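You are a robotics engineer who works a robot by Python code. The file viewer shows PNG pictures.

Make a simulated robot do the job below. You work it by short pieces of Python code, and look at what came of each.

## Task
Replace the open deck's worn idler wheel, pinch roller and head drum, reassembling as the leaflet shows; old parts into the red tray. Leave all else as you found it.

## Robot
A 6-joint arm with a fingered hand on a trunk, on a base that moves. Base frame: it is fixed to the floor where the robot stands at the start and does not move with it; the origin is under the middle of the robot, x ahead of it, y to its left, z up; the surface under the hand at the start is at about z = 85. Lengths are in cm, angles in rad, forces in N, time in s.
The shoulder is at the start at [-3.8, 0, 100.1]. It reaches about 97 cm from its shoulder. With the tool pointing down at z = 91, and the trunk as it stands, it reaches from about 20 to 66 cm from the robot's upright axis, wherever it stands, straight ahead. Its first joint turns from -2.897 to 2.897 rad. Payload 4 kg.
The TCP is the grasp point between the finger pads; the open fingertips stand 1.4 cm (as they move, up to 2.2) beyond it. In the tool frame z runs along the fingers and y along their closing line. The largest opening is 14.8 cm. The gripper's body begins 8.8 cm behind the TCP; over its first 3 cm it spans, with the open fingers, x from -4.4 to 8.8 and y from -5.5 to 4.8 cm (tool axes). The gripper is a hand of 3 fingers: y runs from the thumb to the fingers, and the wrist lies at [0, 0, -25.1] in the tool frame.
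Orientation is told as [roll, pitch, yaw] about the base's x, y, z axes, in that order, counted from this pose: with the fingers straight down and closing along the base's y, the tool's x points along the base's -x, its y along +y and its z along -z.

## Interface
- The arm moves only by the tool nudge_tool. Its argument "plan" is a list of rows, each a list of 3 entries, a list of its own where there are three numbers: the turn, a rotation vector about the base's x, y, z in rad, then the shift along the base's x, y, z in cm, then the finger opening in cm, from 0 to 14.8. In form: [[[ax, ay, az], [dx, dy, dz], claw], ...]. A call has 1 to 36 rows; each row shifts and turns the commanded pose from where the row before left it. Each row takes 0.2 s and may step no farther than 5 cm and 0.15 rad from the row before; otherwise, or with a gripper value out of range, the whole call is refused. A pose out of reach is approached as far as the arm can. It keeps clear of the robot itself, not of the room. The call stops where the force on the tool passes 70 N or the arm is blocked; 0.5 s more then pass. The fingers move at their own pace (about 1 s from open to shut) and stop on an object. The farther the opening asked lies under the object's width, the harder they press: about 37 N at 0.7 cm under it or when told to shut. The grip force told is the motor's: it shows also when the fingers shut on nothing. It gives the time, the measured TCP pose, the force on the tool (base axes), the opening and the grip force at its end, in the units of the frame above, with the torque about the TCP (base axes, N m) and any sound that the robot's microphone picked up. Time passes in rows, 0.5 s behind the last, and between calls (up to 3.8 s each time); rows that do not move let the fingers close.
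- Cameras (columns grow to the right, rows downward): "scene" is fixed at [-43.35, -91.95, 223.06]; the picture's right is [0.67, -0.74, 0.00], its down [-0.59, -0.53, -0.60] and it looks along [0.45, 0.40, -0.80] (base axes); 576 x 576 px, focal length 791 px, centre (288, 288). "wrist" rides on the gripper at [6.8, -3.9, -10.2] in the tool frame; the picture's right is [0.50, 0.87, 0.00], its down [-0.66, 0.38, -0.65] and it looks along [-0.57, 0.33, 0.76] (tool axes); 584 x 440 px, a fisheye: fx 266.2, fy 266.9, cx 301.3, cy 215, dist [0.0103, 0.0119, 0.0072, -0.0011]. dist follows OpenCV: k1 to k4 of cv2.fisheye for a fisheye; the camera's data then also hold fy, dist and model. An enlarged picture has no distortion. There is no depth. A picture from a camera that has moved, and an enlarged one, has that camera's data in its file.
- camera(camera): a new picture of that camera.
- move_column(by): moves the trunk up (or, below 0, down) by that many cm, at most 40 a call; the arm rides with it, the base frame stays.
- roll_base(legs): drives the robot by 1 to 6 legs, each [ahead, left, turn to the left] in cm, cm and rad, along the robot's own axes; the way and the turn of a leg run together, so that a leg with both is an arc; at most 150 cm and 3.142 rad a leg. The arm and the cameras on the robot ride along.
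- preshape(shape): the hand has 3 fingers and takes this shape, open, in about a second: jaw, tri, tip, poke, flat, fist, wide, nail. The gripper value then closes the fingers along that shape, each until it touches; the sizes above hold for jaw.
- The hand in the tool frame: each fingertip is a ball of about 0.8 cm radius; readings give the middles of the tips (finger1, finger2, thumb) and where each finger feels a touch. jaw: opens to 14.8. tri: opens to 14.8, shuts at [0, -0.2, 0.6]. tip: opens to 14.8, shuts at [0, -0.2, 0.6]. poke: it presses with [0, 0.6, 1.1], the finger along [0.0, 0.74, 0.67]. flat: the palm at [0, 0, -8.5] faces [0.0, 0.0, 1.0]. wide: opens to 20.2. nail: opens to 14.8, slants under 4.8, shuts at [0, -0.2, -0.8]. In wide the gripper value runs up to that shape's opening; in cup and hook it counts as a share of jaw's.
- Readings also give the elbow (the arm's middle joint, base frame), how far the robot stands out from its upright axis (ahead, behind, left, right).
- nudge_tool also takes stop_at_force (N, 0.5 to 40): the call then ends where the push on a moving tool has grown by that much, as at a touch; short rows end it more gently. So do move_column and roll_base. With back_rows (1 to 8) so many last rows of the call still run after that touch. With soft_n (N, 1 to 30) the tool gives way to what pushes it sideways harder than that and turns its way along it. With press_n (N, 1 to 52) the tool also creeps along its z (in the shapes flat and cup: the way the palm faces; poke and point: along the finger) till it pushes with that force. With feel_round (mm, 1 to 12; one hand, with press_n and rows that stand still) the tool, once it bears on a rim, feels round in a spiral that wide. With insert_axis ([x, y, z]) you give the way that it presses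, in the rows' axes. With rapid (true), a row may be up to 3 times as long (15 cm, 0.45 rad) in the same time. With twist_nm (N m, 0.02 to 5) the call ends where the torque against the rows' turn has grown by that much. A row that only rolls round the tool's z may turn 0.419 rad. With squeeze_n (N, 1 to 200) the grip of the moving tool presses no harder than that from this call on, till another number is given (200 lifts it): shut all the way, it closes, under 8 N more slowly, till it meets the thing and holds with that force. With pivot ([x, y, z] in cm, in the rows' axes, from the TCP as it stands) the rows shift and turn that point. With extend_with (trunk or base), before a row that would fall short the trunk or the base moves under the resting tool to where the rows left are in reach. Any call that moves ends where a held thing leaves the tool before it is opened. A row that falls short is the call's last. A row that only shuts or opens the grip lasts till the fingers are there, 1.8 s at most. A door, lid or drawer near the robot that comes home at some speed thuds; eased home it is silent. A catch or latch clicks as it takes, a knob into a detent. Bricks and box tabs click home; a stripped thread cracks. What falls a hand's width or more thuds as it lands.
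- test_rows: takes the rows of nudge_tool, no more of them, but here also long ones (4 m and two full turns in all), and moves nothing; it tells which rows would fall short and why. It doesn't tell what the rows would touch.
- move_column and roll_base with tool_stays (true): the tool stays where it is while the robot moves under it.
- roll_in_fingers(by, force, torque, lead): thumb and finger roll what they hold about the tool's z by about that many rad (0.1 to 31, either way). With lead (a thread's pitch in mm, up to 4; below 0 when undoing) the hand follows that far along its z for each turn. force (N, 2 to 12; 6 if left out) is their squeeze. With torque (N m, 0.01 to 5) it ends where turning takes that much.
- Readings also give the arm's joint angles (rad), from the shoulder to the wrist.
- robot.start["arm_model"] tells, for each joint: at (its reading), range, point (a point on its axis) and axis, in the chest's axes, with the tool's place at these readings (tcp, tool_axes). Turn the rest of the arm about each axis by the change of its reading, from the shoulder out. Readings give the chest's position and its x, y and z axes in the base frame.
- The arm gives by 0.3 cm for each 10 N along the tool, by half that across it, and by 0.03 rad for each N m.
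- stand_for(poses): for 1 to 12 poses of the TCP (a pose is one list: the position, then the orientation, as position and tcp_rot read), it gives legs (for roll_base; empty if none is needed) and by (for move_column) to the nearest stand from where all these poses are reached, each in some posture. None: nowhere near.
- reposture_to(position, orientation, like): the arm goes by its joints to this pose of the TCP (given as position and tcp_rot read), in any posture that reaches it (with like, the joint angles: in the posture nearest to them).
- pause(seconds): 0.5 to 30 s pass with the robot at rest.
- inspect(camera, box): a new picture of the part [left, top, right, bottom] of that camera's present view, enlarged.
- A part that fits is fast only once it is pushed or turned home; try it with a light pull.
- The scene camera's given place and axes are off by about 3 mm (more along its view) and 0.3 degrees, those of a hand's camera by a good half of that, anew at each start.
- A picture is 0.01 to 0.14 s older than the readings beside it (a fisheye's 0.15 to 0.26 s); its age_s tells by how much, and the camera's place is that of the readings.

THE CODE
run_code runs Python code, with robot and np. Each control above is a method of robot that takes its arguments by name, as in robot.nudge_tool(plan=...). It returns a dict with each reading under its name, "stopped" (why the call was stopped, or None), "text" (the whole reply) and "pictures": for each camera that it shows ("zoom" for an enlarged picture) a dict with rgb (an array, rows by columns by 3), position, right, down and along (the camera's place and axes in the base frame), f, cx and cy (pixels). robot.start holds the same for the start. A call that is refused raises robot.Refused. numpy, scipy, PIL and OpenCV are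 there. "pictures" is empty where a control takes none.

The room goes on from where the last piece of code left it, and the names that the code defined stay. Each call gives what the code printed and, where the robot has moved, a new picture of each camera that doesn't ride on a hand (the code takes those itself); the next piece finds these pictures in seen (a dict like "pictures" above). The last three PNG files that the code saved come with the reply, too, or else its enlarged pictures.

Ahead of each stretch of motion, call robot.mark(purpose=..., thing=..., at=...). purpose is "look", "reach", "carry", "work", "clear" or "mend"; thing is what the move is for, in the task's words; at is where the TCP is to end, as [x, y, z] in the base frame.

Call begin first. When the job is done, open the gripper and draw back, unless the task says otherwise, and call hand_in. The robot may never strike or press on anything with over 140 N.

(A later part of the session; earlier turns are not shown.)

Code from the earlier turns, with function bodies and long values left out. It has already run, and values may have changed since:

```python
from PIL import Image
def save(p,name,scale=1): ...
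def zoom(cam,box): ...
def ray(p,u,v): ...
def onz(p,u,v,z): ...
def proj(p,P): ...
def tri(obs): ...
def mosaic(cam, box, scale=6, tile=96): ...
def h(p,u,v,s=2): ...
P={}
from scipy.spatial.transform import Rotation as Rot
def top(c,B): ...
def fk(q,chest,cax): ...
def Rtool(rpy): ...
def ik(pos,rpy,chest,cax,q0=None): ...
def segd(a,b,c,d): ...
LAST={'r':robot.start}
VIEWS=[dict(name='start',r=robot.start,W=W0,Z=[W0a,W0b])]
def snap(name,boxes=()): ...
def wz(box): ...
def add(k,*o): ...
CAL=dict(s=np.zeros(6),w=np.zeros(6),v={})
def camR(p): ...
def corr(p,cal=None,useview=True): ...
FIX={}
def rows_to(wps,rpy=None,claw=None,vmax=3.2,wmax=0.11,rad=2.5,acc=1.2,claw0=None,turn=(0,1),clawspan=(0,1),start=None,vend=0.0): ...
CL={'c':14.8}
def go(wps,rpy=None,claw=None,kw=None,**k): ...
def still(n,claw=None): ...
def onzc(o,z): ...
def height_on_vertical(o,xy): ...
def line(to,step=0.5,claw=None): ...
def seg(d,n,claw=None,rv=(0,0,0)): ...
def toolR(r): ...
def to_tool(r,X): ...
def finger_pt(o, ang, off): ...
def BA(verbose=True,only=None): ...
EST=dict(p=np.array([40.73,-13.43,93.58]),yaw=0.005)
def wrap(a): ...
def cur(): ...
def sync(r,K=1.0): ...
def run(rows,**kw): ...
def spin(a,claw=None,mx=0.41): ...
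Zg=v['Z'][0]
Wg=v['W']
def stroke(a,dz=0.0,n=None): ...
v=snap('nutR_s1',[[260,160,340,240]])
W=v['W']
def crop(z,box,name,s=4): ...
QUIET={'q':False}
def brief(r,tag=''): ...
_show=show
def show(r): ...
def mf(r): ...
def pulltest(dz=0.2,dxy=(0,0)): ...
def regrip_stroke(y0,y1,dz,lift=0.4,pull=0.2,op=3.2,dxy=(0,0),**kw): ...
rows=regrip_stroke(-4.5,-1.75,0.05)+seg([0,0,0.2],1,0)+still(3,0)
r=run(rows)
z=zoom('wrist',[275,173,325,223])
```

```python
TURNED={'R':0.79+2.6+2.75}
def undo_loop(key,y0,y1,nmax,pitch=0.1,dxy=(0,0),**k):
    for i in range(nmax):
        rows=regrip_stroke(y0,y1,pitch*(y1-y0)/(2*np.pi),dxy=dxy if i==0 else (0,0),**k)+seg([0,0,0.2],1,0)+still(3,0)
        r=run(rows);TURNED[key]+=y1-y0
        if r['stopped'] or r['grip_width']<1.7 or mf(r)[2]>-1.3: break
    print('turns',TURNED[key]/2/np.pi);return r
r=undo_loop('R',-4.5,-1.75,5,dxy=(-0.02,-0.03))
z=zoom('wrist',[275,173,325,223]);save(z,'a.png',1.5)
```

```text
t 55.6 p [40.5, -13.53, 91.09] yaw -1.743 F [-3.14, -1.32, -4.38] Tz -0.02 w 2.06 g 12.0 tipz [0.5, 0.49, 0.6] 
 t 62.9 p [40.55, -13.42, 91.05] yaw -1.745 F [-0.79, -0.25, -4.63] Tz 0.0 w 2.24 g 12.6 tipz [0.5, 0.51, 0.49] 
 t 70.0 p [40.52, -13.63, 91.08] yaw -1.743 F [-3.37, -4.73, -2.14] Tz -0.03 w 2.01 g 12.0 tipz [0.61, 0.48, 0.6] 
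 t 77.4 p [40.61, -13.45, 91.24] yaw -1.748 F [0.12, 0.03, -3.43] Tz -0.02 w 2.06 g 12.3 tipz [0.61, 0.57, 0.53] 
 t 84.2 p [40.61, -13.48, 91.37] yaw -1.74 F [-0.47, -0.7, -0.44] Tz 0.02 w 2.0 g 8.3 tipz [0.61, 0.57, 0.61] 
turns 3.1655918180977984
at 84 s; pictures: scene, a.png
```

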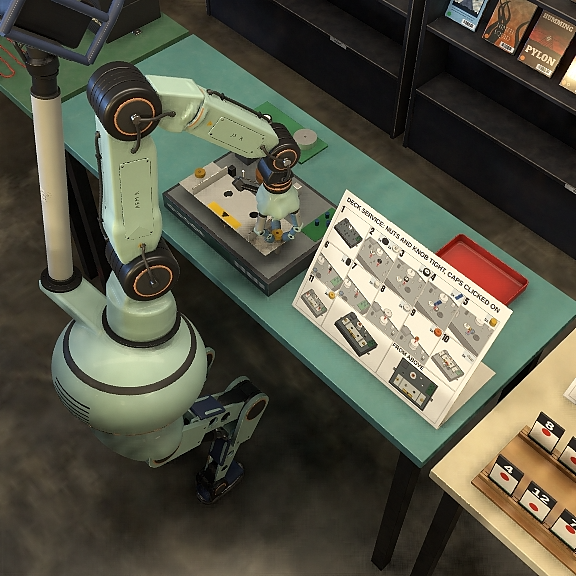

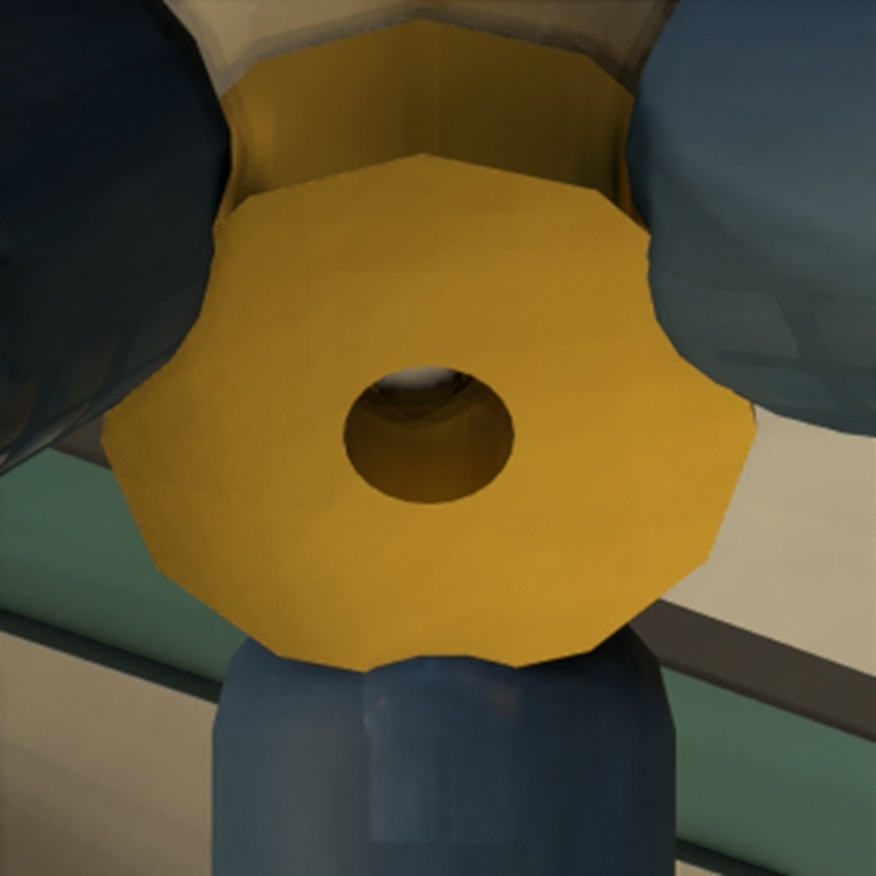

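```python
QUIET['q']=False
sync(r,0.7);p,_=cur();print(p)
PARK={'nutR':np.array([44.4,31.5]),'nutL':np.array([45.66,47.45])}
robot.mark(purpose='carry',thing='right nut, to the table beside the deck',at=[44.4,31.5,81.8])
rows=seg([0,0,0.5],1)+seg([0,0,0.8],1)
st_=(p+[0,0,1.3],np.array([0,0,EST['yaw']]))
rows+=rows_to([[p[0],p[1],96.5],[44.4,31.5,96.5],[44.4,31.5,83.0]],[0,0,-1.5],start=st_,rad=[3,8],vmax=4)
r=run(rows)
v=snap('parkR',[[220,110,380,270]]);save(v['W'],'a.png',2)
```

```text
[ 40.62 -13.49  91.38]
t 88.6 pos [44.49, 31.41, 82.87] rot [-0.003, 0.004, -1.507] F [0.2, 0.0, 0.2] T [-0.01, -0.02, 0.02] w 1.95 g 8.3 stop None
    fingertips: [[1.52, 0.89, 0.61], [-1.63, 0.91, 0.64], [0.06, -1.78, 0.61]]
    touch: [[1.18, 0.65, 0.6], [-1.01, 0.58, 0.58], [0.1, -1.3, 0.63]]
    joints allow a turn about the tool's z of: [2.094, -3.84]
at 89 s; pictures: scene, a.png
```

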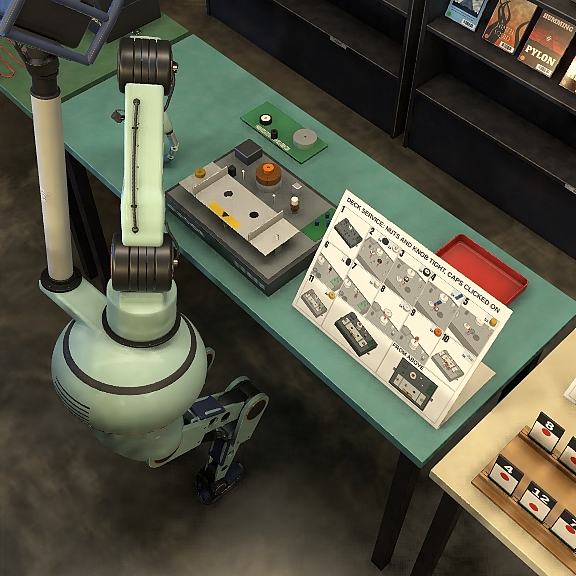

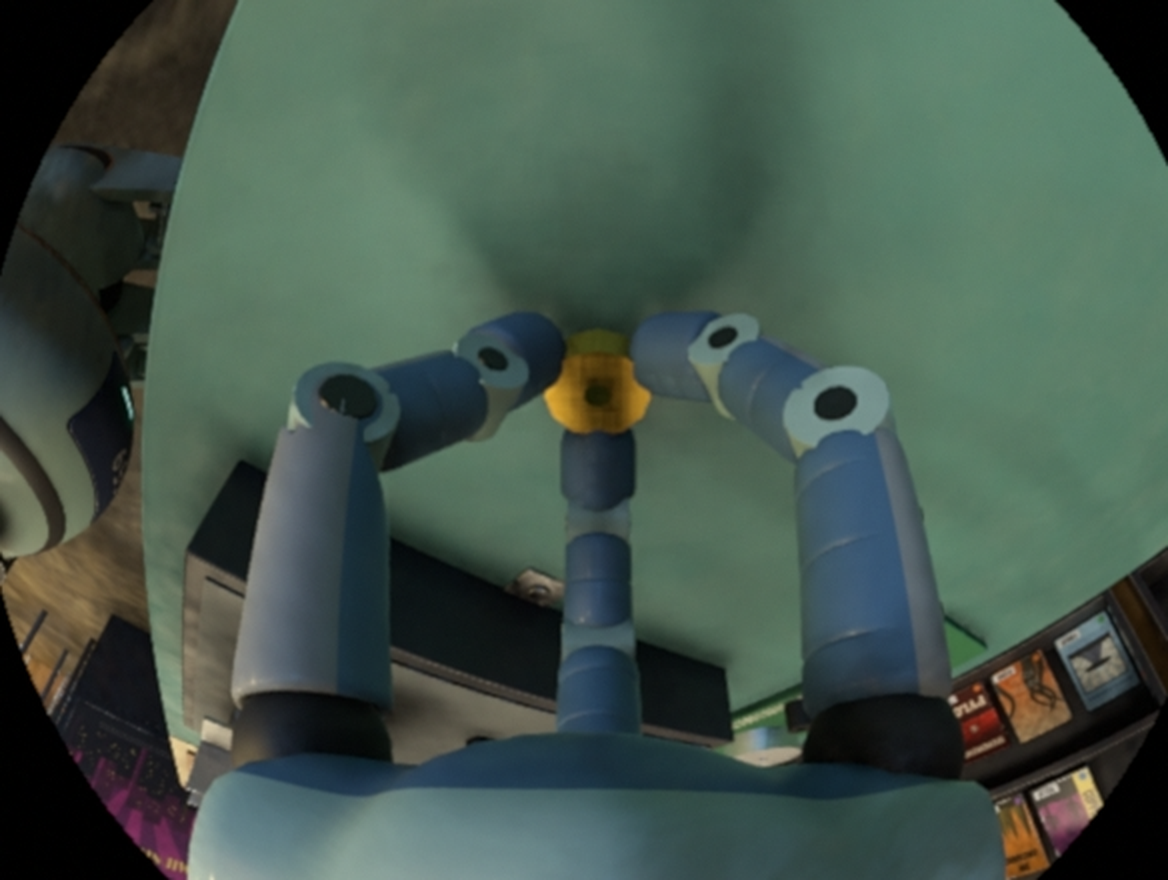

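```python
r=run(seg([0,0,-1.8],7),stop_at_force=2.5)
M3=mosaic('scene',[235,190,325,280],10,90);save(M3,'c.png')
z=zoom('wrist',[250,150,350,250]);save(z,'a.png',1.5)
```

```text
t 90.5 pos [44.51, 31.46, 81.56] rot [-0.003, 0.004, -1.507] F [0.2, -0.6, -0.1] T [-0.03, -0.02, 0.01] w 2.07 g 9.8 stop stopped in row 7: the force on the tool changed by as much as was asked; the commanded pose now lies on the row's line, as far along as the tool got
    fingertips: [[1.52, 0.89, 0.61], [-1.55, 0.98, 0.64], [0.05, -1.7, 0.59]]
    touch: [[1.09, 0.54, 0.58], [-1.07, 0.7, 0.59], [0.13, -1.2, 0.47]]
    joints allow a turn about the tool's z of: [2.094, -3.84]
    stopped in row 7: the force on the tool changed by as much as was asked; the commanded pose now lies on the row's line, as far along as the tool got
at 91 s; pictures: scene, c.png, a.png
```

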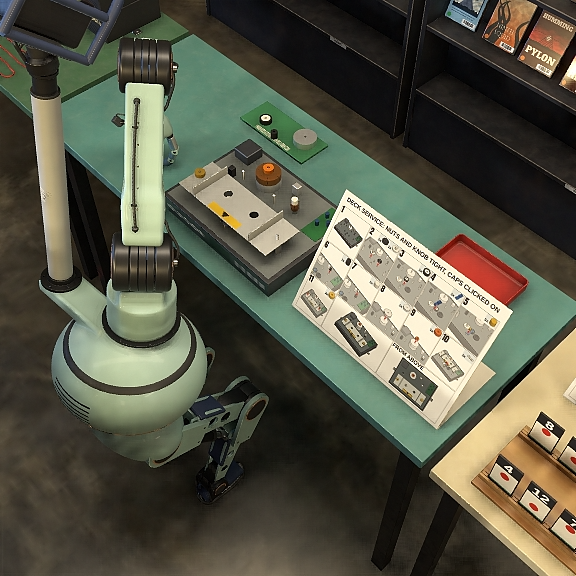

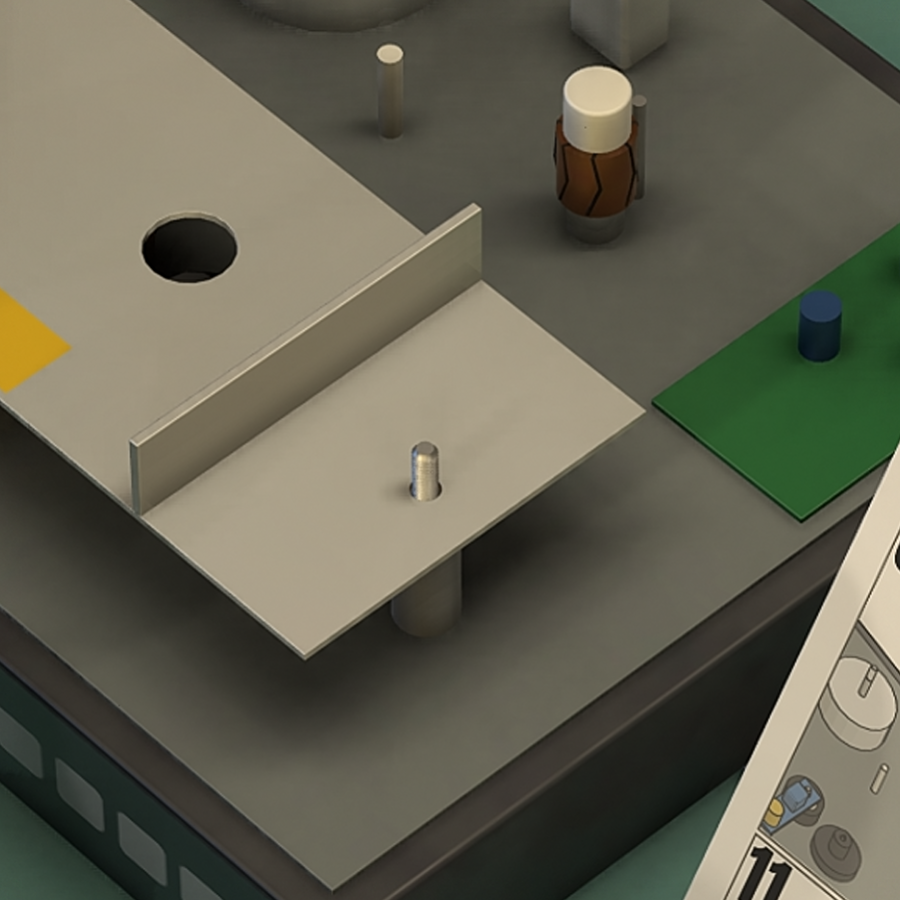

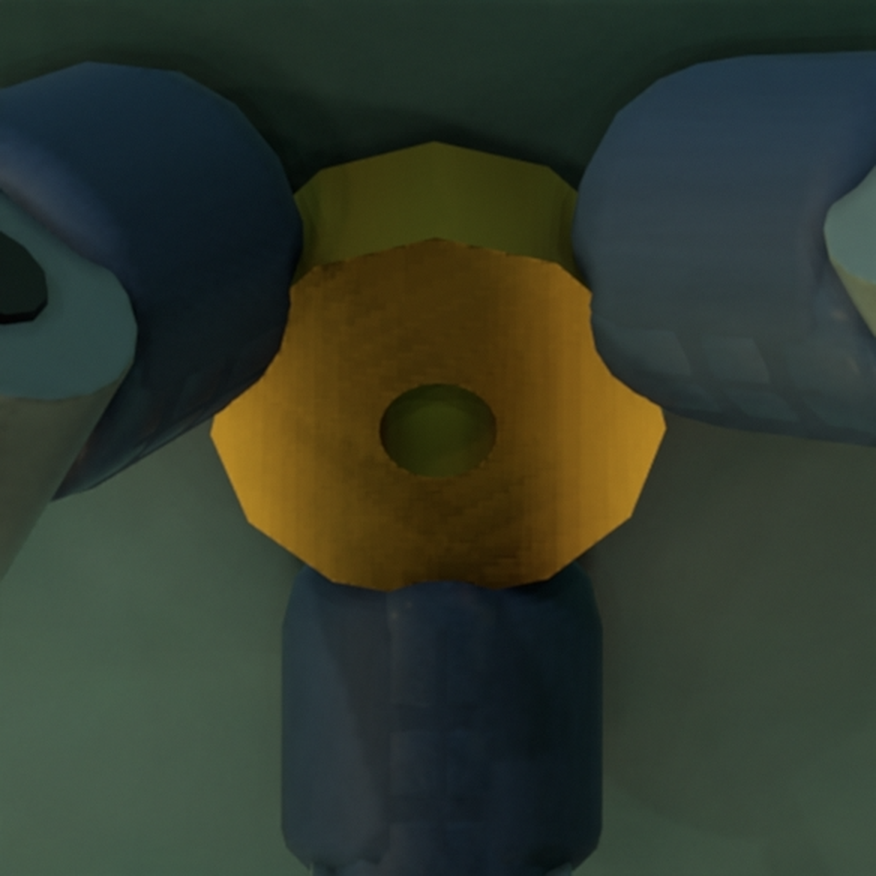

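```python
PARK['nutR']=np.array([44.5,31.45])
robot.mark(purpose='clear',thing='right nut',at=[44.5,31.5,85])
run(still(1,3.4))
robot.mark(purpose='reach',thing='left nut of the cover plate',at=[42.8,13.35,90.95])
p,_=cur()
r=go([[p[0],p[1],95],[42.82,13.35,96],[42.82,13.35,93]],[0,0,-1.46],rad=[7,3],vmax=4)
v=snap('nutL_hover',[[220,110,380,270],[340,100,540,300],[60,100,260,300]]);save(v['W'],'a.png',2);save(v['Z'][0],'b.png',2)
M4=mosaic('scene',[130,120,220,210],10,90);save(M4,'c.png')
```

```text
t 91.5 pos [44.51, 31.47, 81.57] rot [-0.003, 0.004, -1.507] F [0.8, -0.2, -1.3] T [0.0, -0.02, -0.05] w 3.43 g 0.0 stop None
    mean force: [0.23, -0.1, 0.1]
    fingertips: [[2.22, 1.27, 0.57], [-2.17, 1.23, 0.61], [-0.03, -2.5, 0.64]]
    joints allow a turn about the tool's z of: [2.094, -3.84]
t 94.4 pos [42.68, 13.41, 93.11] rot [-0.003, 0.002, -1.458] F [0.4, -0.1, 0.2] T [-0.03, -0.02, -0.01] w 3.43 g 0.0 stop None
    fingertips: [[2.22, 1.27, 0.57], [-2.17, 1.23, 0.61], [-0.03, -2.5, 0.64]]
    joints allow a turn about the tool's z of: [2.443, -3.491]
at 94 s; pictures: scene, a.png, b.png, c.png
```

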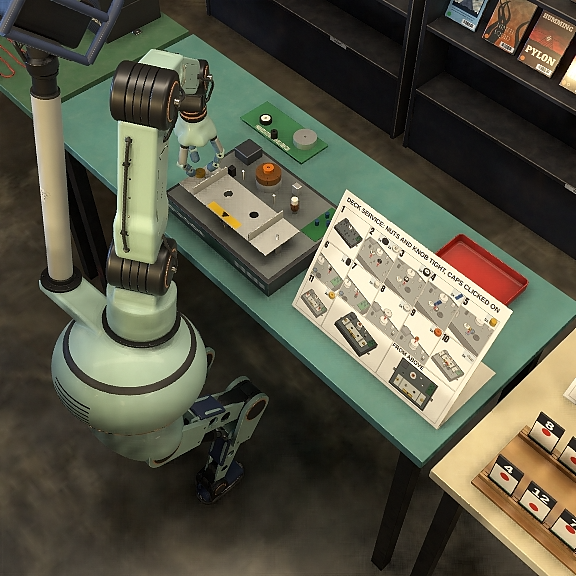

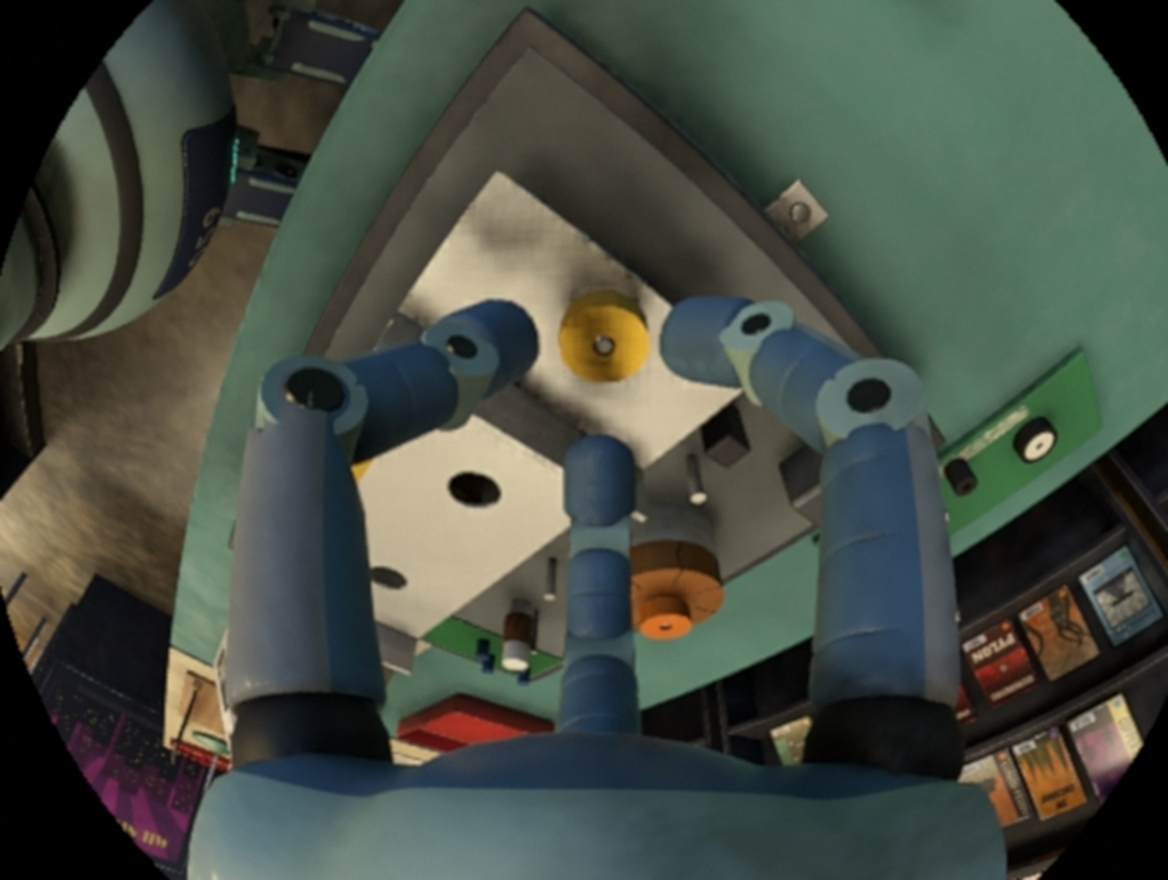

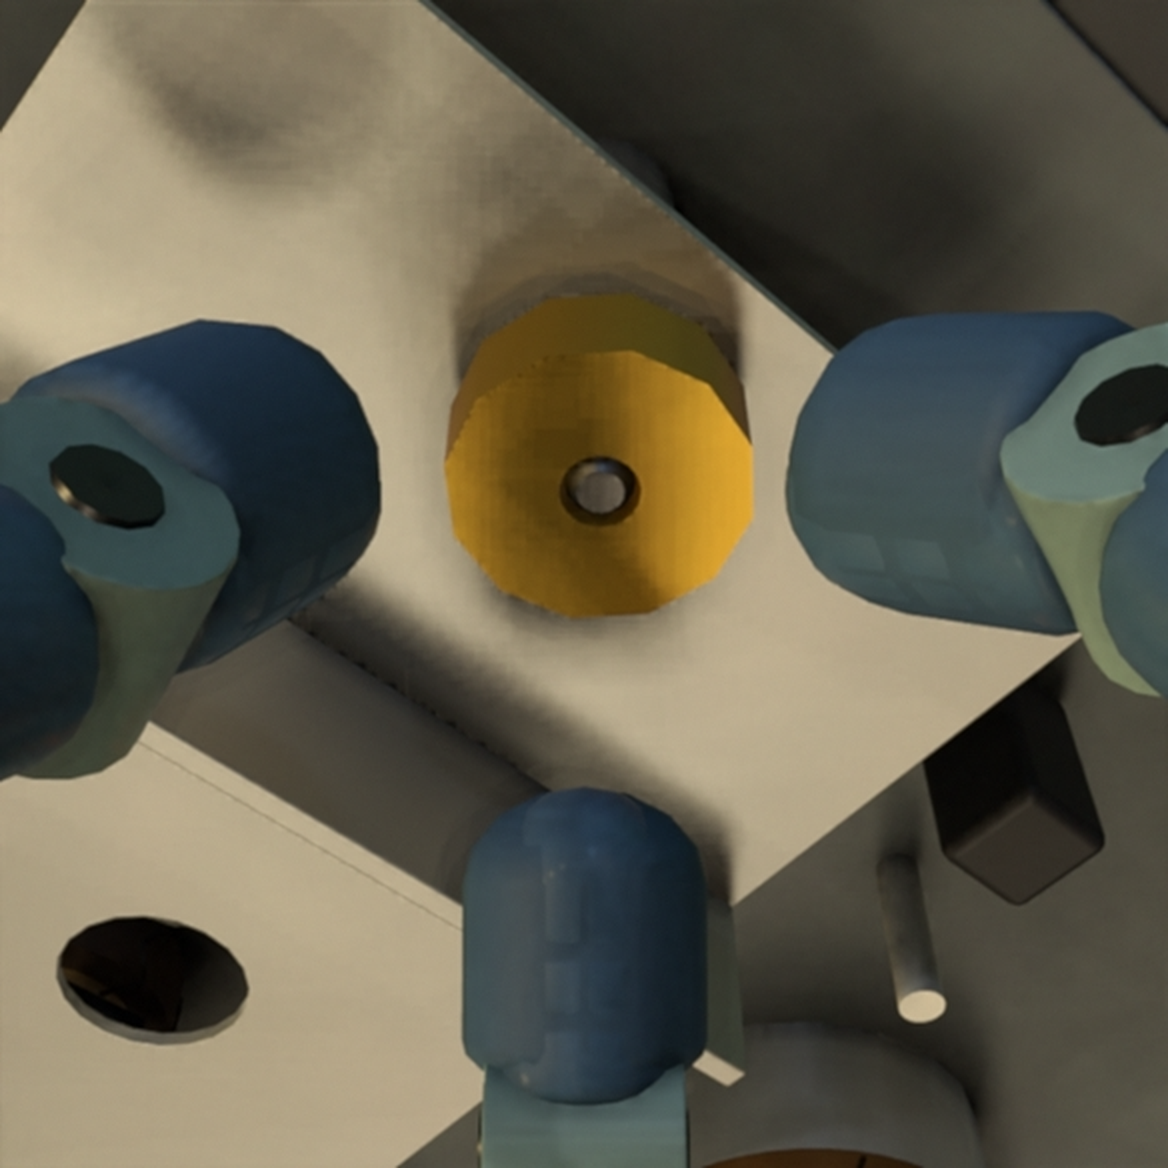

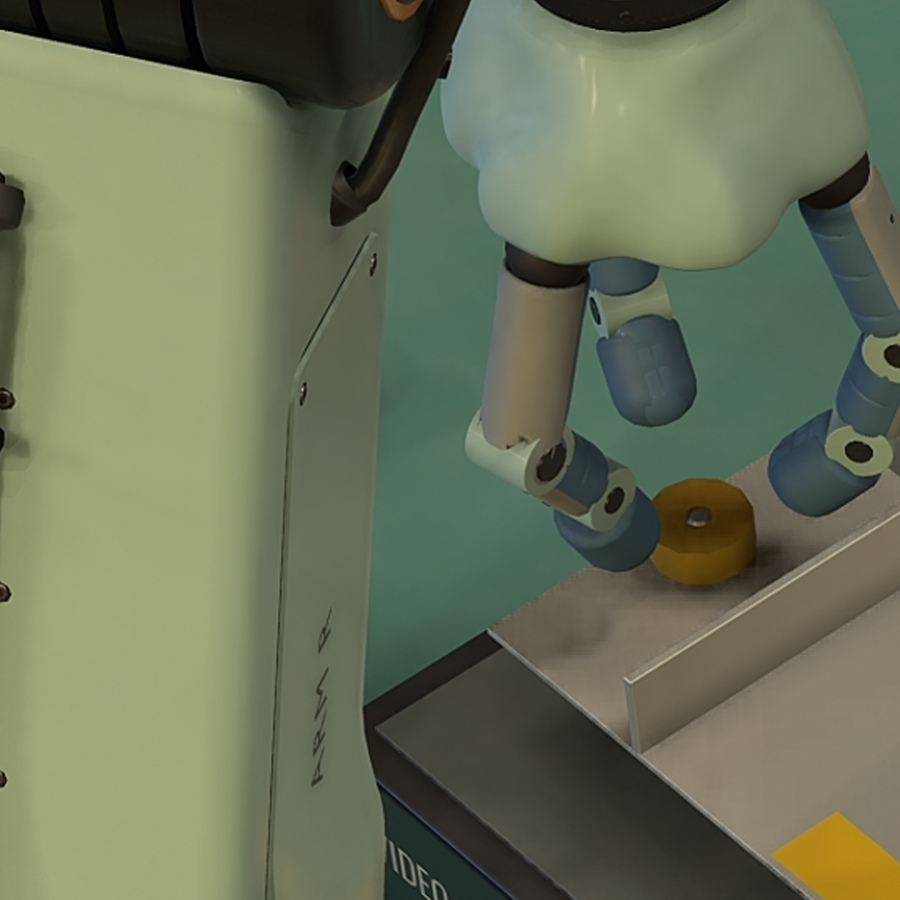

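```python
Za=v['Z'][0];W=v['W']
add('nutL',h(Za,600,491));add('pinL',h(Za,921,1006));add('holeL',h(Za,152,980));add('plateFL',h(W,498,172));add('knob',h(W,665,628));add('capW',h(W,515,663));add('newidler',h(W,1039,446));add('newroller',h(W,965,484));add('matFL',h(W,1083,349))
FIX['plateBR']=(np.array([45.69,-15.56,89.38]),np.array([5,5,0.1]))
BA(only=['nutR','nutL','plateBR','knob','newidler','newroller','newdrum'])
def tcp_true(vi=-1):
    vi=vi%len(VIEWS);r=VIEWS[vi]['r'];x=CAL['v'].get(vi,np.zeros(6));c=VIEWS[vi]['W']['position']
    return c+x[:3]+Rot.from_rotvec(x[3:]).apply(np.array(r['position'])-c)
for vi in (6,7): print(to_tool(VIEWS[vi]['r'],P['nutR']-tcp_true(vi)+VIEWS[vi]['r']['position']),tcp_true(vi))
print(tcp_true(),EST, P['nutL']-tcp_true())
```

```text
nutR [ 40.67 -13.45  90.79] sd [0.04 0.04 0.09] res [0.06 0.03 0.01 0.01 0.   0.02 0.   0.01]
nutL [42.88 13.43 90.77] sd [0.06 0.07 0.1 ] res [0.02 0.02 0.02 0.03 0.  ]
knob [54.81  2.42 90.78] sd [0.06 0.06 0.1 ] res [0.01 0.02 0.01 0.   0.04 0.06]
plateBR [ 45.71 -15.56  89.37] sd [0.05 0.05 0.09] res [0.15 0.02 0.01 0.02 0.01 0.02 0.02]
newdrum [75.37  8.67 82.88] sd [0.22 0.17 0.23] res [0.02 0.05 0.01]
newidler [74.4  21.79 82.17] sd [0.17 0.16 0.17] res [0.02 0.04 0.02 0.03]
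newroller [71.43 16.02 82.85] sd [0.14 0.13 0.15] res [0.02 0.01 0.02 0.19]
s [-0.04 -0.22 -0.39] [-0.69  1.95 -1.82] w [ 0.1  -0.06 -0.01] [-0.19  0.8   1.44] sd [0.04 0.07 0.09] [1.42 1.52 1.72] cost 65.0
1 afterbase [-0.1  -0.03  0.03] [-0.33 -1.06  0.06]
2 nutR_hover [ 0.07  0.01 -0.05] [-0.23  0.36 -0.39]
3 nutR_down [ 0.04 -0.09 -0.06] [-0.4   0.64 -0.63]
4 nutR_1turn [-0.01 -0.03 -0.02] [-0.82  0.27  2.52]
5 nutR_jaw [0.01 0.05 0.  ] [0.61 0.19 0.66]
6 nutR_grip [-0.05 -0.02 -0.01] [ 0.77 -0.1  -0.49]
7 nutR_s1 [ 0.03  0.1  -0.06] [ 0.8  -0.7  -2.59]
9 nutL_hover [-0.05 -0.04  0.15] [-0.68 -1.37 -0.37]
[-0.13 -0.01  0.09] [ 40.71 -13.58  90.88]
[0.03 0.12 0.05] [ 40.55 -13.46  90.83]
[42.64 13.36 93.27] {'p': array([42.76, 13.37, 93.04]), 'yaw': np.float64(-1.4591999999999998)} [ 0.24  0.07 -2.51]
at 94 s; pictures: none, as the robot has not moved
```

```python
EST['p']=np.array([42.68,13.34,93.1])
r=run(seg([0.2,0.09,-1.5],2,3.4)+seg([0,0,-0.65],2,3.4))
robot.mark(purpose='work',thing='left nut of the cover plate: unscrew',at=[42.9,13.4,91.3])
r=run(still(3,0),squeeze_n=14)
z=zoom('wrist',[275,173,325,223]);save(z,'a.png',1.5)
QUIET['q']=True
for i in range(4):
    r=run([[[0,0,0.07],[0,0,0],0.0]])
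z=zoom('wrist',[275,173,325,223]);save(z,'b.png',1.5)
```

```text
t 95.4 pos [42.84, 13.65, 91.06] rot [-0.002, 0.001, -1.452] F [-0.6, 1.0, 1.6] T [-0.07, 0.03, 0.05] w 3.46 g 0.0 stop None
    fingertips: [[2.22, 1.27, 0.57], [-2.06, 1.37, 0.59], [-0.03, -2.5, 0.64]]
    touch: [-, [-4.29, 1.85, -0.56], -]
    joints allow a turn about the tool's z of: [2.443, -3.491]
t 96.7 pos [42.92, 13.48, 90.96] rot [-0.004, 0.002, -1.452] F [0.5, 0.8, 1.2] T [0.0, 0.03, 0.03] w 2.07 g 9.7 stop None
    mean force: [0.08, 0.26, 0.58]
    fingertips: [[1.41, 0.79, 0.57], [-1.58, 0.92, 0.67], [0.0, -1.89, 0.56]]
    touch: [[0.84, 0.41, 0.57], [-1.12, 0.52, 0.61], [0.11, -1.36, 0.56]]
    joints allow a turn about the tool's z of: [2.443, -3.491]
 t 97.3 p [42.91, 13.51, 90.96] yaw -1.386 F [-0.1, 1.2, 0.7] Tz -0.05 w 2.1 g 9.5 tipz [0.66, 0.67, 0.56] 
 t 98.0 p [42.91, 13.53, 90.95] yaw -1.316 F [0.1, -0.6, -0.5] Tz -0.02 w 2.13 g 9.5 tipz [0.66, 0.67, 0.56] 
 t 98.6 p [42.93, 13.57, 90.96] yaw -1.247 F [0.5, 0.5, -0.6] Tz -0.07 w 2.12 g 10.0 tipz [0.64, 0.67, 0.54] 
 t 99.3 p [42.93, 13.56, 90.96] yaw -1.175 F [-0.7, 2.8, 0.0] Tz 0.0 w 2.13 g 13.3 tipz [0.57, 0.67, 0.54]
at 99 s; pictures: scene, a.png, b.png
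```

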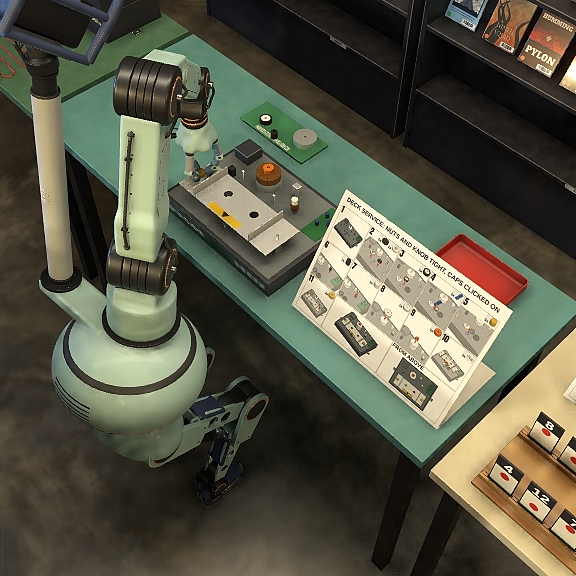

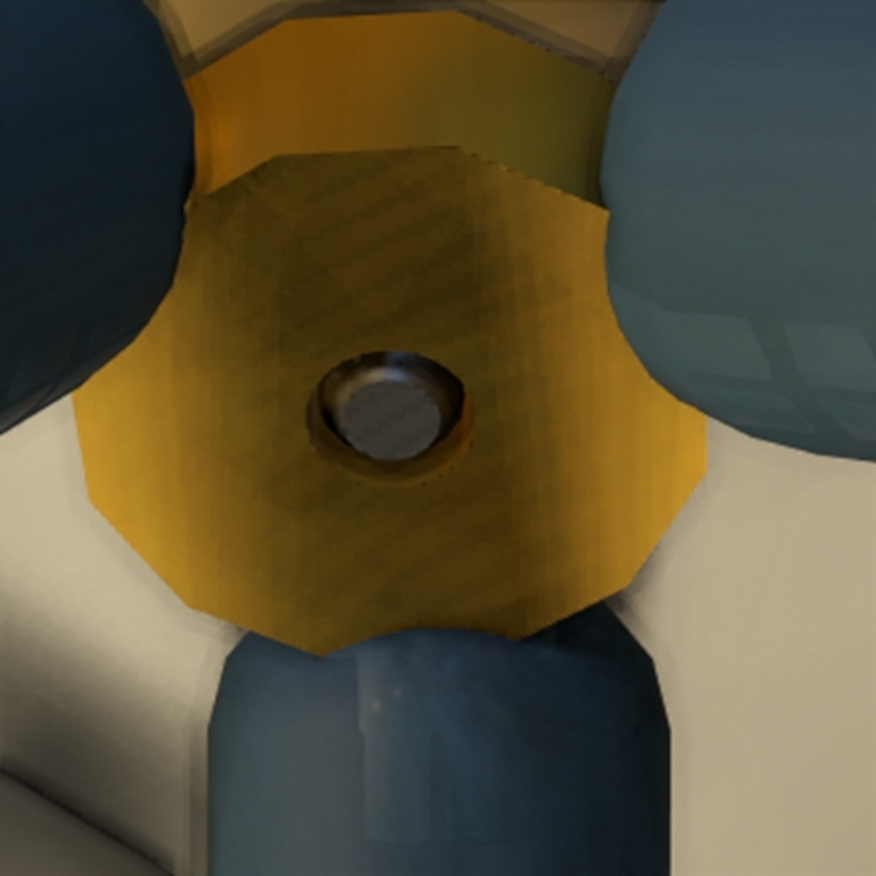

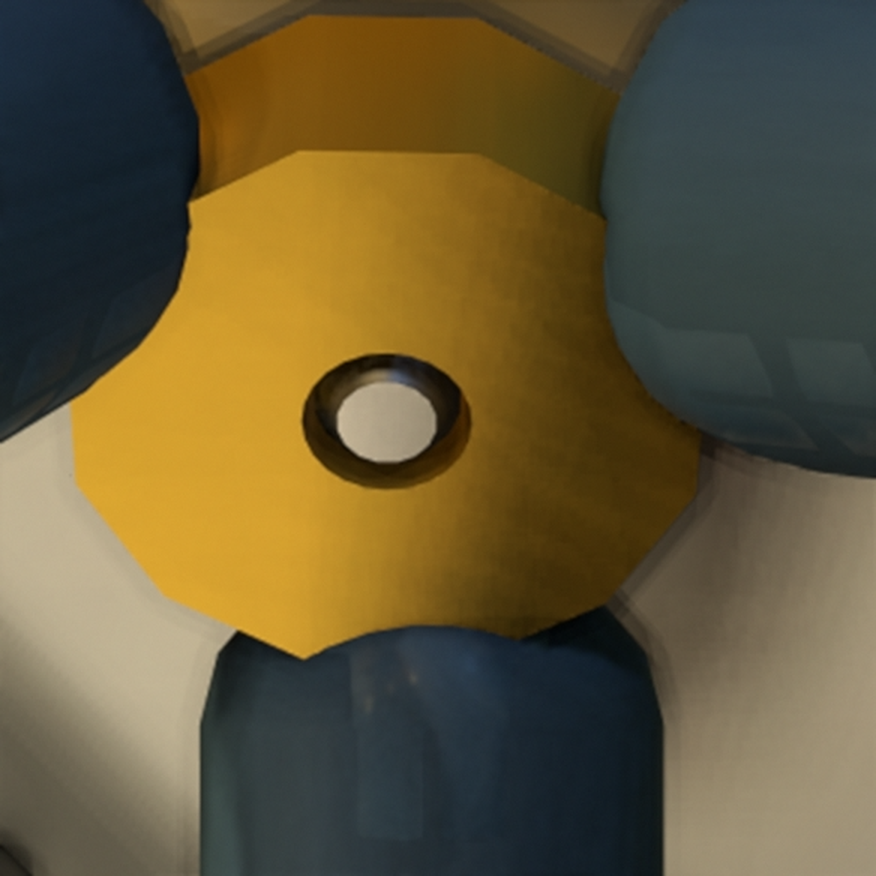

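```python
def tool_pt(z,u,v_,ztool,s=1.5):
    """point of the picture z (taken at the last reading) on the tool plane z=ztool"""
    r=LAST['r'] if 'view' not in z else VIEWS[z['view']]['r']
    z=dict(z);z['view']=-1
    q=corr(z,useview=False);R=toolR(r);c=R.T@(q['position']-np.array(r['position']));d=R.T@ray(q,(u+.5)/s-.5,(v_+.5)/s-.5)
    return c+d*(ztool-c[2])/d[2]
tp=tool_pt(z,387,421,0.17);print(tp)
off=toolR(LAST['r'])@(np.r_[tp[:2]-[-0.05,0.055],0]);print(off)
TURNED['L']=0.2
y=EST['yaw']
r=run(seg([off[0]*0.7,off[1]*0.7,0.0],1,0)+stroke(1.27-y)+seg([0,0,0.2],1,0)+still(3,0),squeeze_n=12);TURNED['L']+=1.27-y
z=zoom('wrist',[275,173,325,223]);save(z,'b.png',1.5)
```

```text
[ 0.02 -0.14  0.17]
[-0.21 -0.01  0.  ]
 t 102.0 p [42.6, 13.42, 91.06] yaw 1.273 F [-4.45, 0.25, -4.3] Tz -0.04 w 2.18 g 12.3 tipz [0.51, 0.67, 0.46]
at 102 s; pictures: scene, b.png
```

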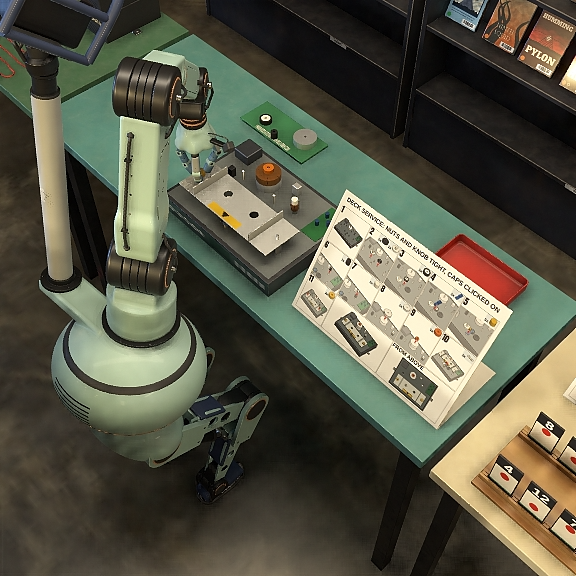

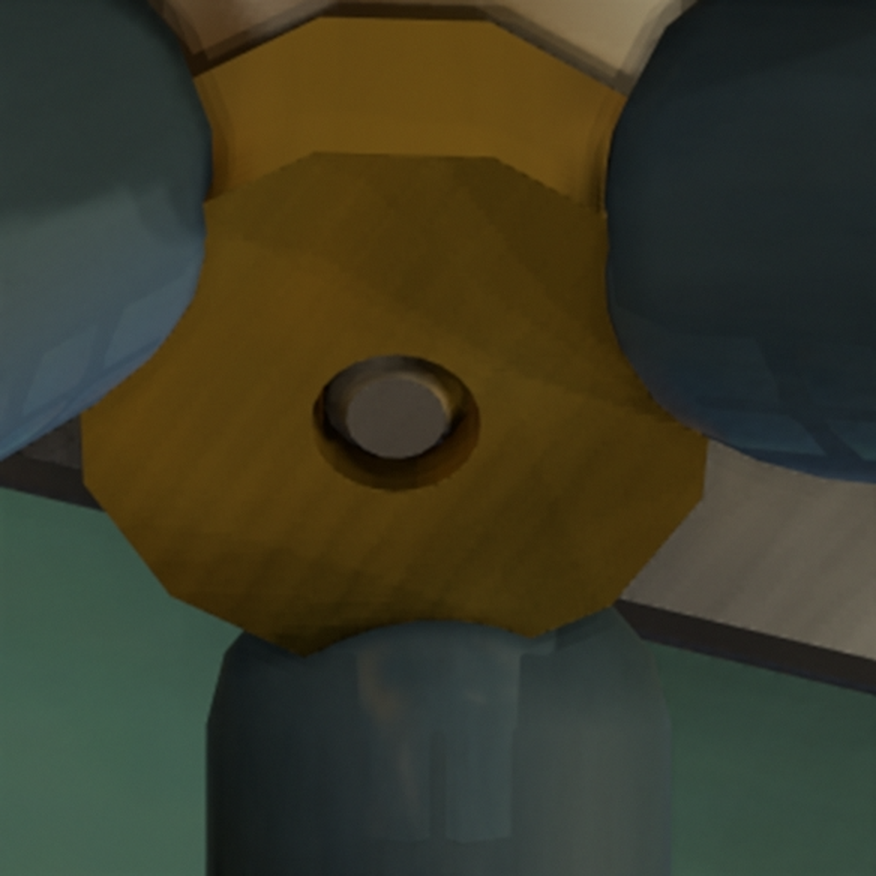

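```python
r=undo_loop('L',-1.40,1.33,7,lift=0.8)
z=zoom('wrist',[275,173,325,223]);save(z,'a.png',1.5)
```

```text
t 109.7 p [42.64, 13.39, 91.01] yaw 1.332 F [0.57, -0.85, -2.11] Tz -0.05 w 2.13 g 11.9 tipz [0.45, 0.67, 0.67] 
 t 116.0 p [42.73, 13.39, 91.02] yaw 1.335 F [-3.79, 0.14, -4.3] Tz -0.04 w 2.02 g 12.1 tipz [0.54, 0.67, 0.67] 
 t 122.7 p [42.69, 13.52, 91.18] yaw 1.335 F [-1.69, 3.05, -2.47] Tz -0.04 w 2.06 g 11.5 tipz [0.52, 0.6, 0.42] 
 t 129.8 p [42.71, 13.42, 91.07] yaw 1.336 F [-1.74, -2.18, -3.94] Tz 0.01 w 2.13 g 12.4 tipz [0.52, 0.47, 0.42] 
 t 137.0 p [42.79, 13.45, 91.16] yaw 1.334 F [-2.36, 2.16, -4.44] Tz -0.03 w 2.15 g 12.2 tipz [0.52, 0.66, 0.42] 
 t 144.1 p [42.79, 13.39, 91.29] yaw 1.338 F [-1.97, -2.23, -4.2] Tz -0.01 w 2.07 g 11.8 tipz [0.52, 0.55, 0.58] 
 t 150.9 p [42.68, 13.46, 91.4] yaw 1.331 F [-0.61, -0.04, -0.35] Tz 0.0 w 2.21 g 8.4 tipz [0.42, 0.55, 0.58] 
turns 3.46259020040998
at 151 s; pictures: scene, a.png
```

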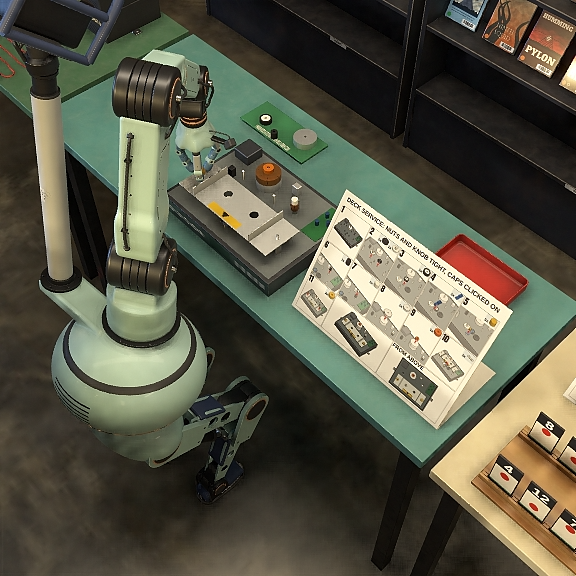

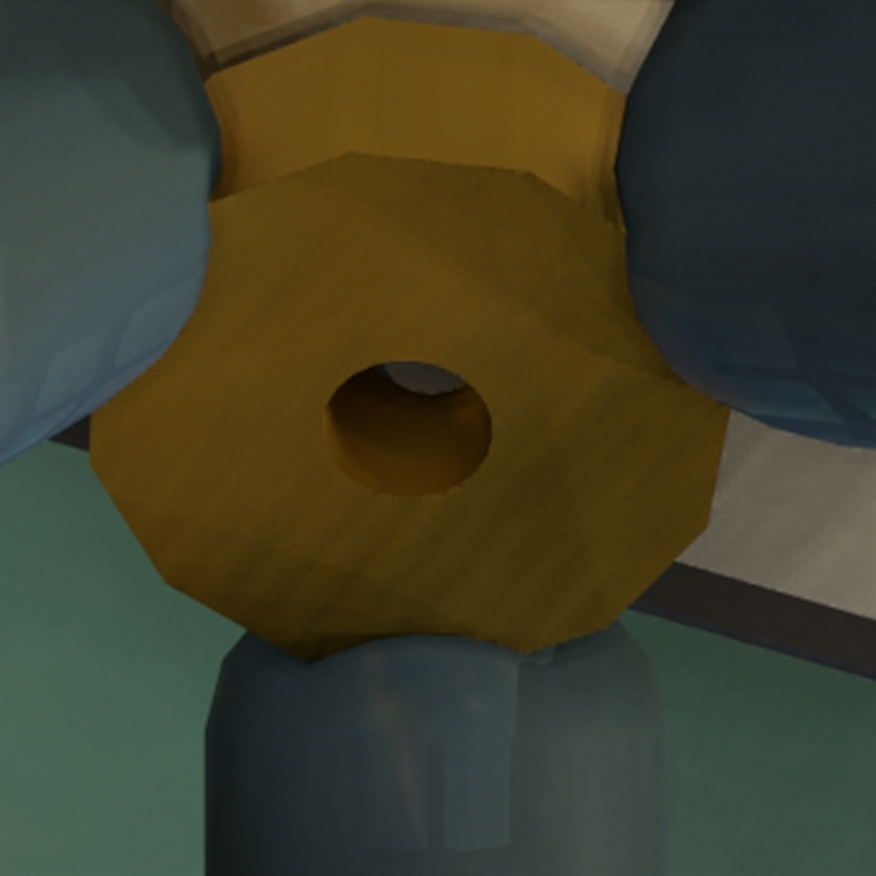

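```python
QUIET['q']=False
sync(r,0.7);p,_=cur();print(p)
PARK['nutL']=np.array([45.76,47.4])
robot.mark(purpose='carry',thing='left nut, to the table beside the deck',at=[45.8,47.4,81.6])
rows=seg([0,0,0.5],1)+seg([0,0,0.8],1)
st_=(p+[0,0,1.3],np.array([0,0,EST['yaw']]))
rows+=rows_to([[p[0],p[1],95],[45.76,47.4,93],[45.76,47.4,82.5]],[0,0,1.4],start=st_,rad=[2,7],vmax=4)
r=run(rows)
r=run(seg([0,0,-1.4],6),stop_at_force=2.5)
v=snap('parkL',[[250,150,350,250]]);save(v['W'],'a.png',2)
```

```text
[42.7  13.47 91.41]
t 154.7 pos [45.71, 47.42, 82.68] rot [-0.001, 0.006, 1.398] F [0.1, 0.1, -0.3] T [-0.01, 0.0, 0.01] w 2.13 g 8.5 stop None
    fingertips: [[1.5, 0.81, 0.62], [-1.52, 0.83, 0.58], [-0.01, -1.77, 0.58]]
    touch: [[1.09, 0.35, 0.59], [-1.16, 0.33, 0.58], [-0.02, -1.31, 0.54]]
    joints allow a turn about the tool's z of: [4.887, -1.047]
t 156.4 pos [45.82, 47.29, 81.77] rot [-0.003, 0.006, 1.398] F [0.1, -0.1, 0.3] T [0.01, -0.02, -0.01] w 2.21 g 10.8 stop stopped in row 6: the force on the tool changed by as much as was asked; the commanded pose now lies on the row's line, as far along as the tool got
    fingertips: [[1.47, 0.85, 0.46], [-1.47, 0.91, 0.5], [-0.01, -1.77, 0.58]]
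    touch: [[1.11, 0.36, 0.47], [-1.22, 0.43, 0.46], [-0.09, -1.26, 0.5]]
    joints allow a turn about the tool's z of: [4.887, -1.047]
    stopped in row 6: the force on the tool changed by as much as was asked; the commanded pose now lies on the row's line, as far along as the tool got
at 156 s; pictures: scene, a.png
```

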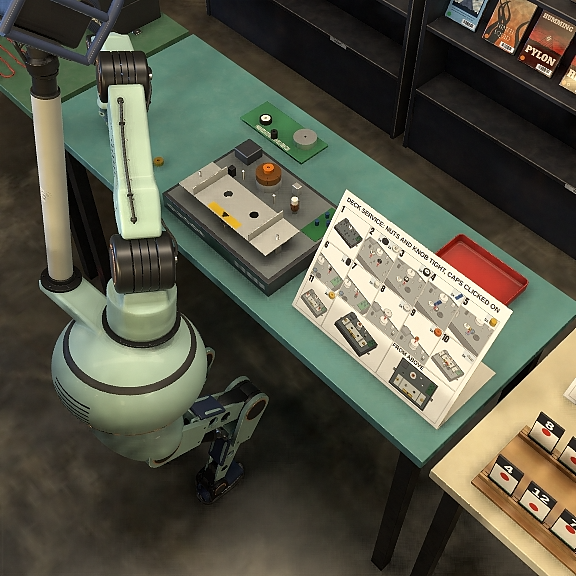

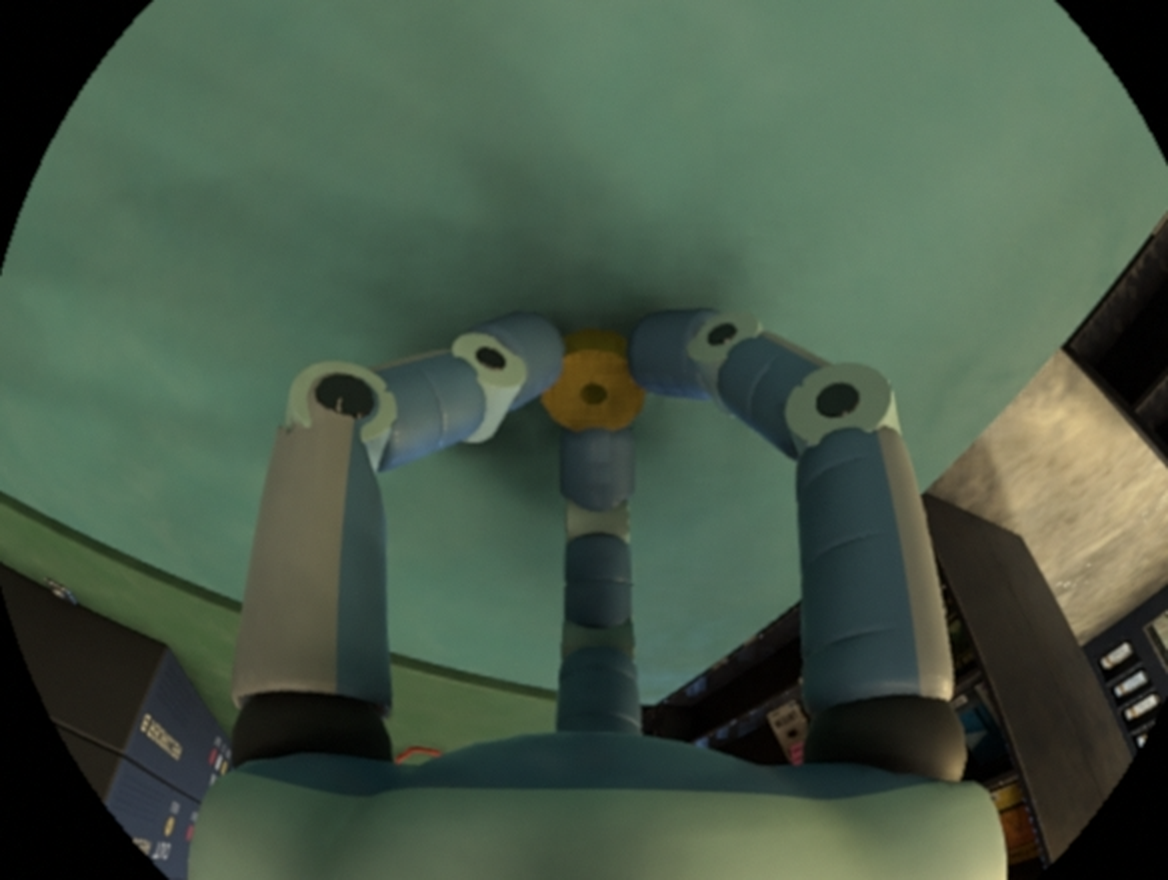

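```python
PARK['nutL']=np.array([45.8,47.35])
robot.mark(purpose='clear',thing='left nut',at=[45.8,47,88])
p,_=cur()
rows=still(1,3.4);CL['c']=3.4
rows+=rows_to([[p[0],p[1],88]],[0,0,1.42],vmax=4)
r=run(rows)
v=snap('parkL_up',[[250,90,350,190]]);save(v['Z'][0],'b.png',1.5)
robot.mark(purpose='reach',thing='cover plate',at=[39.8,0.1,89.5])
show(robot.preshape(shape='wide'));CL['c']=20.2
rows=rows_to([[45,40,97],[39.83,0.13,97],[39.83,0.13,94]],[0,0,1.489],16.4,rad=[6,3],vmax=4,clawspan=(0,0.6))
print(robot.test_rows(plan=rows)['text'])
r=run(rows)
v=snap('plate_hover',[[40,60,300,320],[300,60,560,320]]);save(v['W'],'a.png',2)
M5=mosaic('scene',[130,120,320,290],6,90);save(M5,'c.png')
```

```text
t 158.5 pos [45.89, 47.49, 87.96] rot [-0.005, 0.003, 1.424] F [0.5, -0.8, -0.6] T [0.03, 0.01, -0.03] w 3.47 g 0.1 stop None
    fingertips: [[2.08, 1.33, 0.62], [-2.17, 1.25, 0.69], [-0.07, -2.56, 0.61]]
    joints allow a turn about the tool's z of: [4.887, -1.047]
t 159.4 pos [45.88, 47.49, 87.94] rot [-0.003, 0.005, 1.424] F [0.5, 0.3, -0.3] T [0.0, 0.02, -0.04] w 17.12 g 0.1 stop None
    fingertips: [[9.43, 5.37, -1.09], [-9.44, 5.38, -1.12], [-0.02, -10.49, -0.94]]
every row is in reach
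fingertips at the last pose, as now bent (base frame): [[33.5, -8.9, 95.0], [35.0, 10.1, 95.0], [50.6, -0.7, 95.1]]
t 163.5 pos [39.73, 0.13, 93.91] rot [0.002, 0.004, 1.483] F [-0.9, -0.5, -0.4] T [0.0, 0.0, 0.02] w 16.32 g 0.0 stop None
    fingertips: [[7.8, 4.55, -0.01], [-7.87, 4.54, 0.11], [0.0, -9.11, 0.14]]
    joints allow a turn about the tool's z of: [5.76, -0.175]
at 163 s; pictures: scene, b.png, a.png, c.png
```

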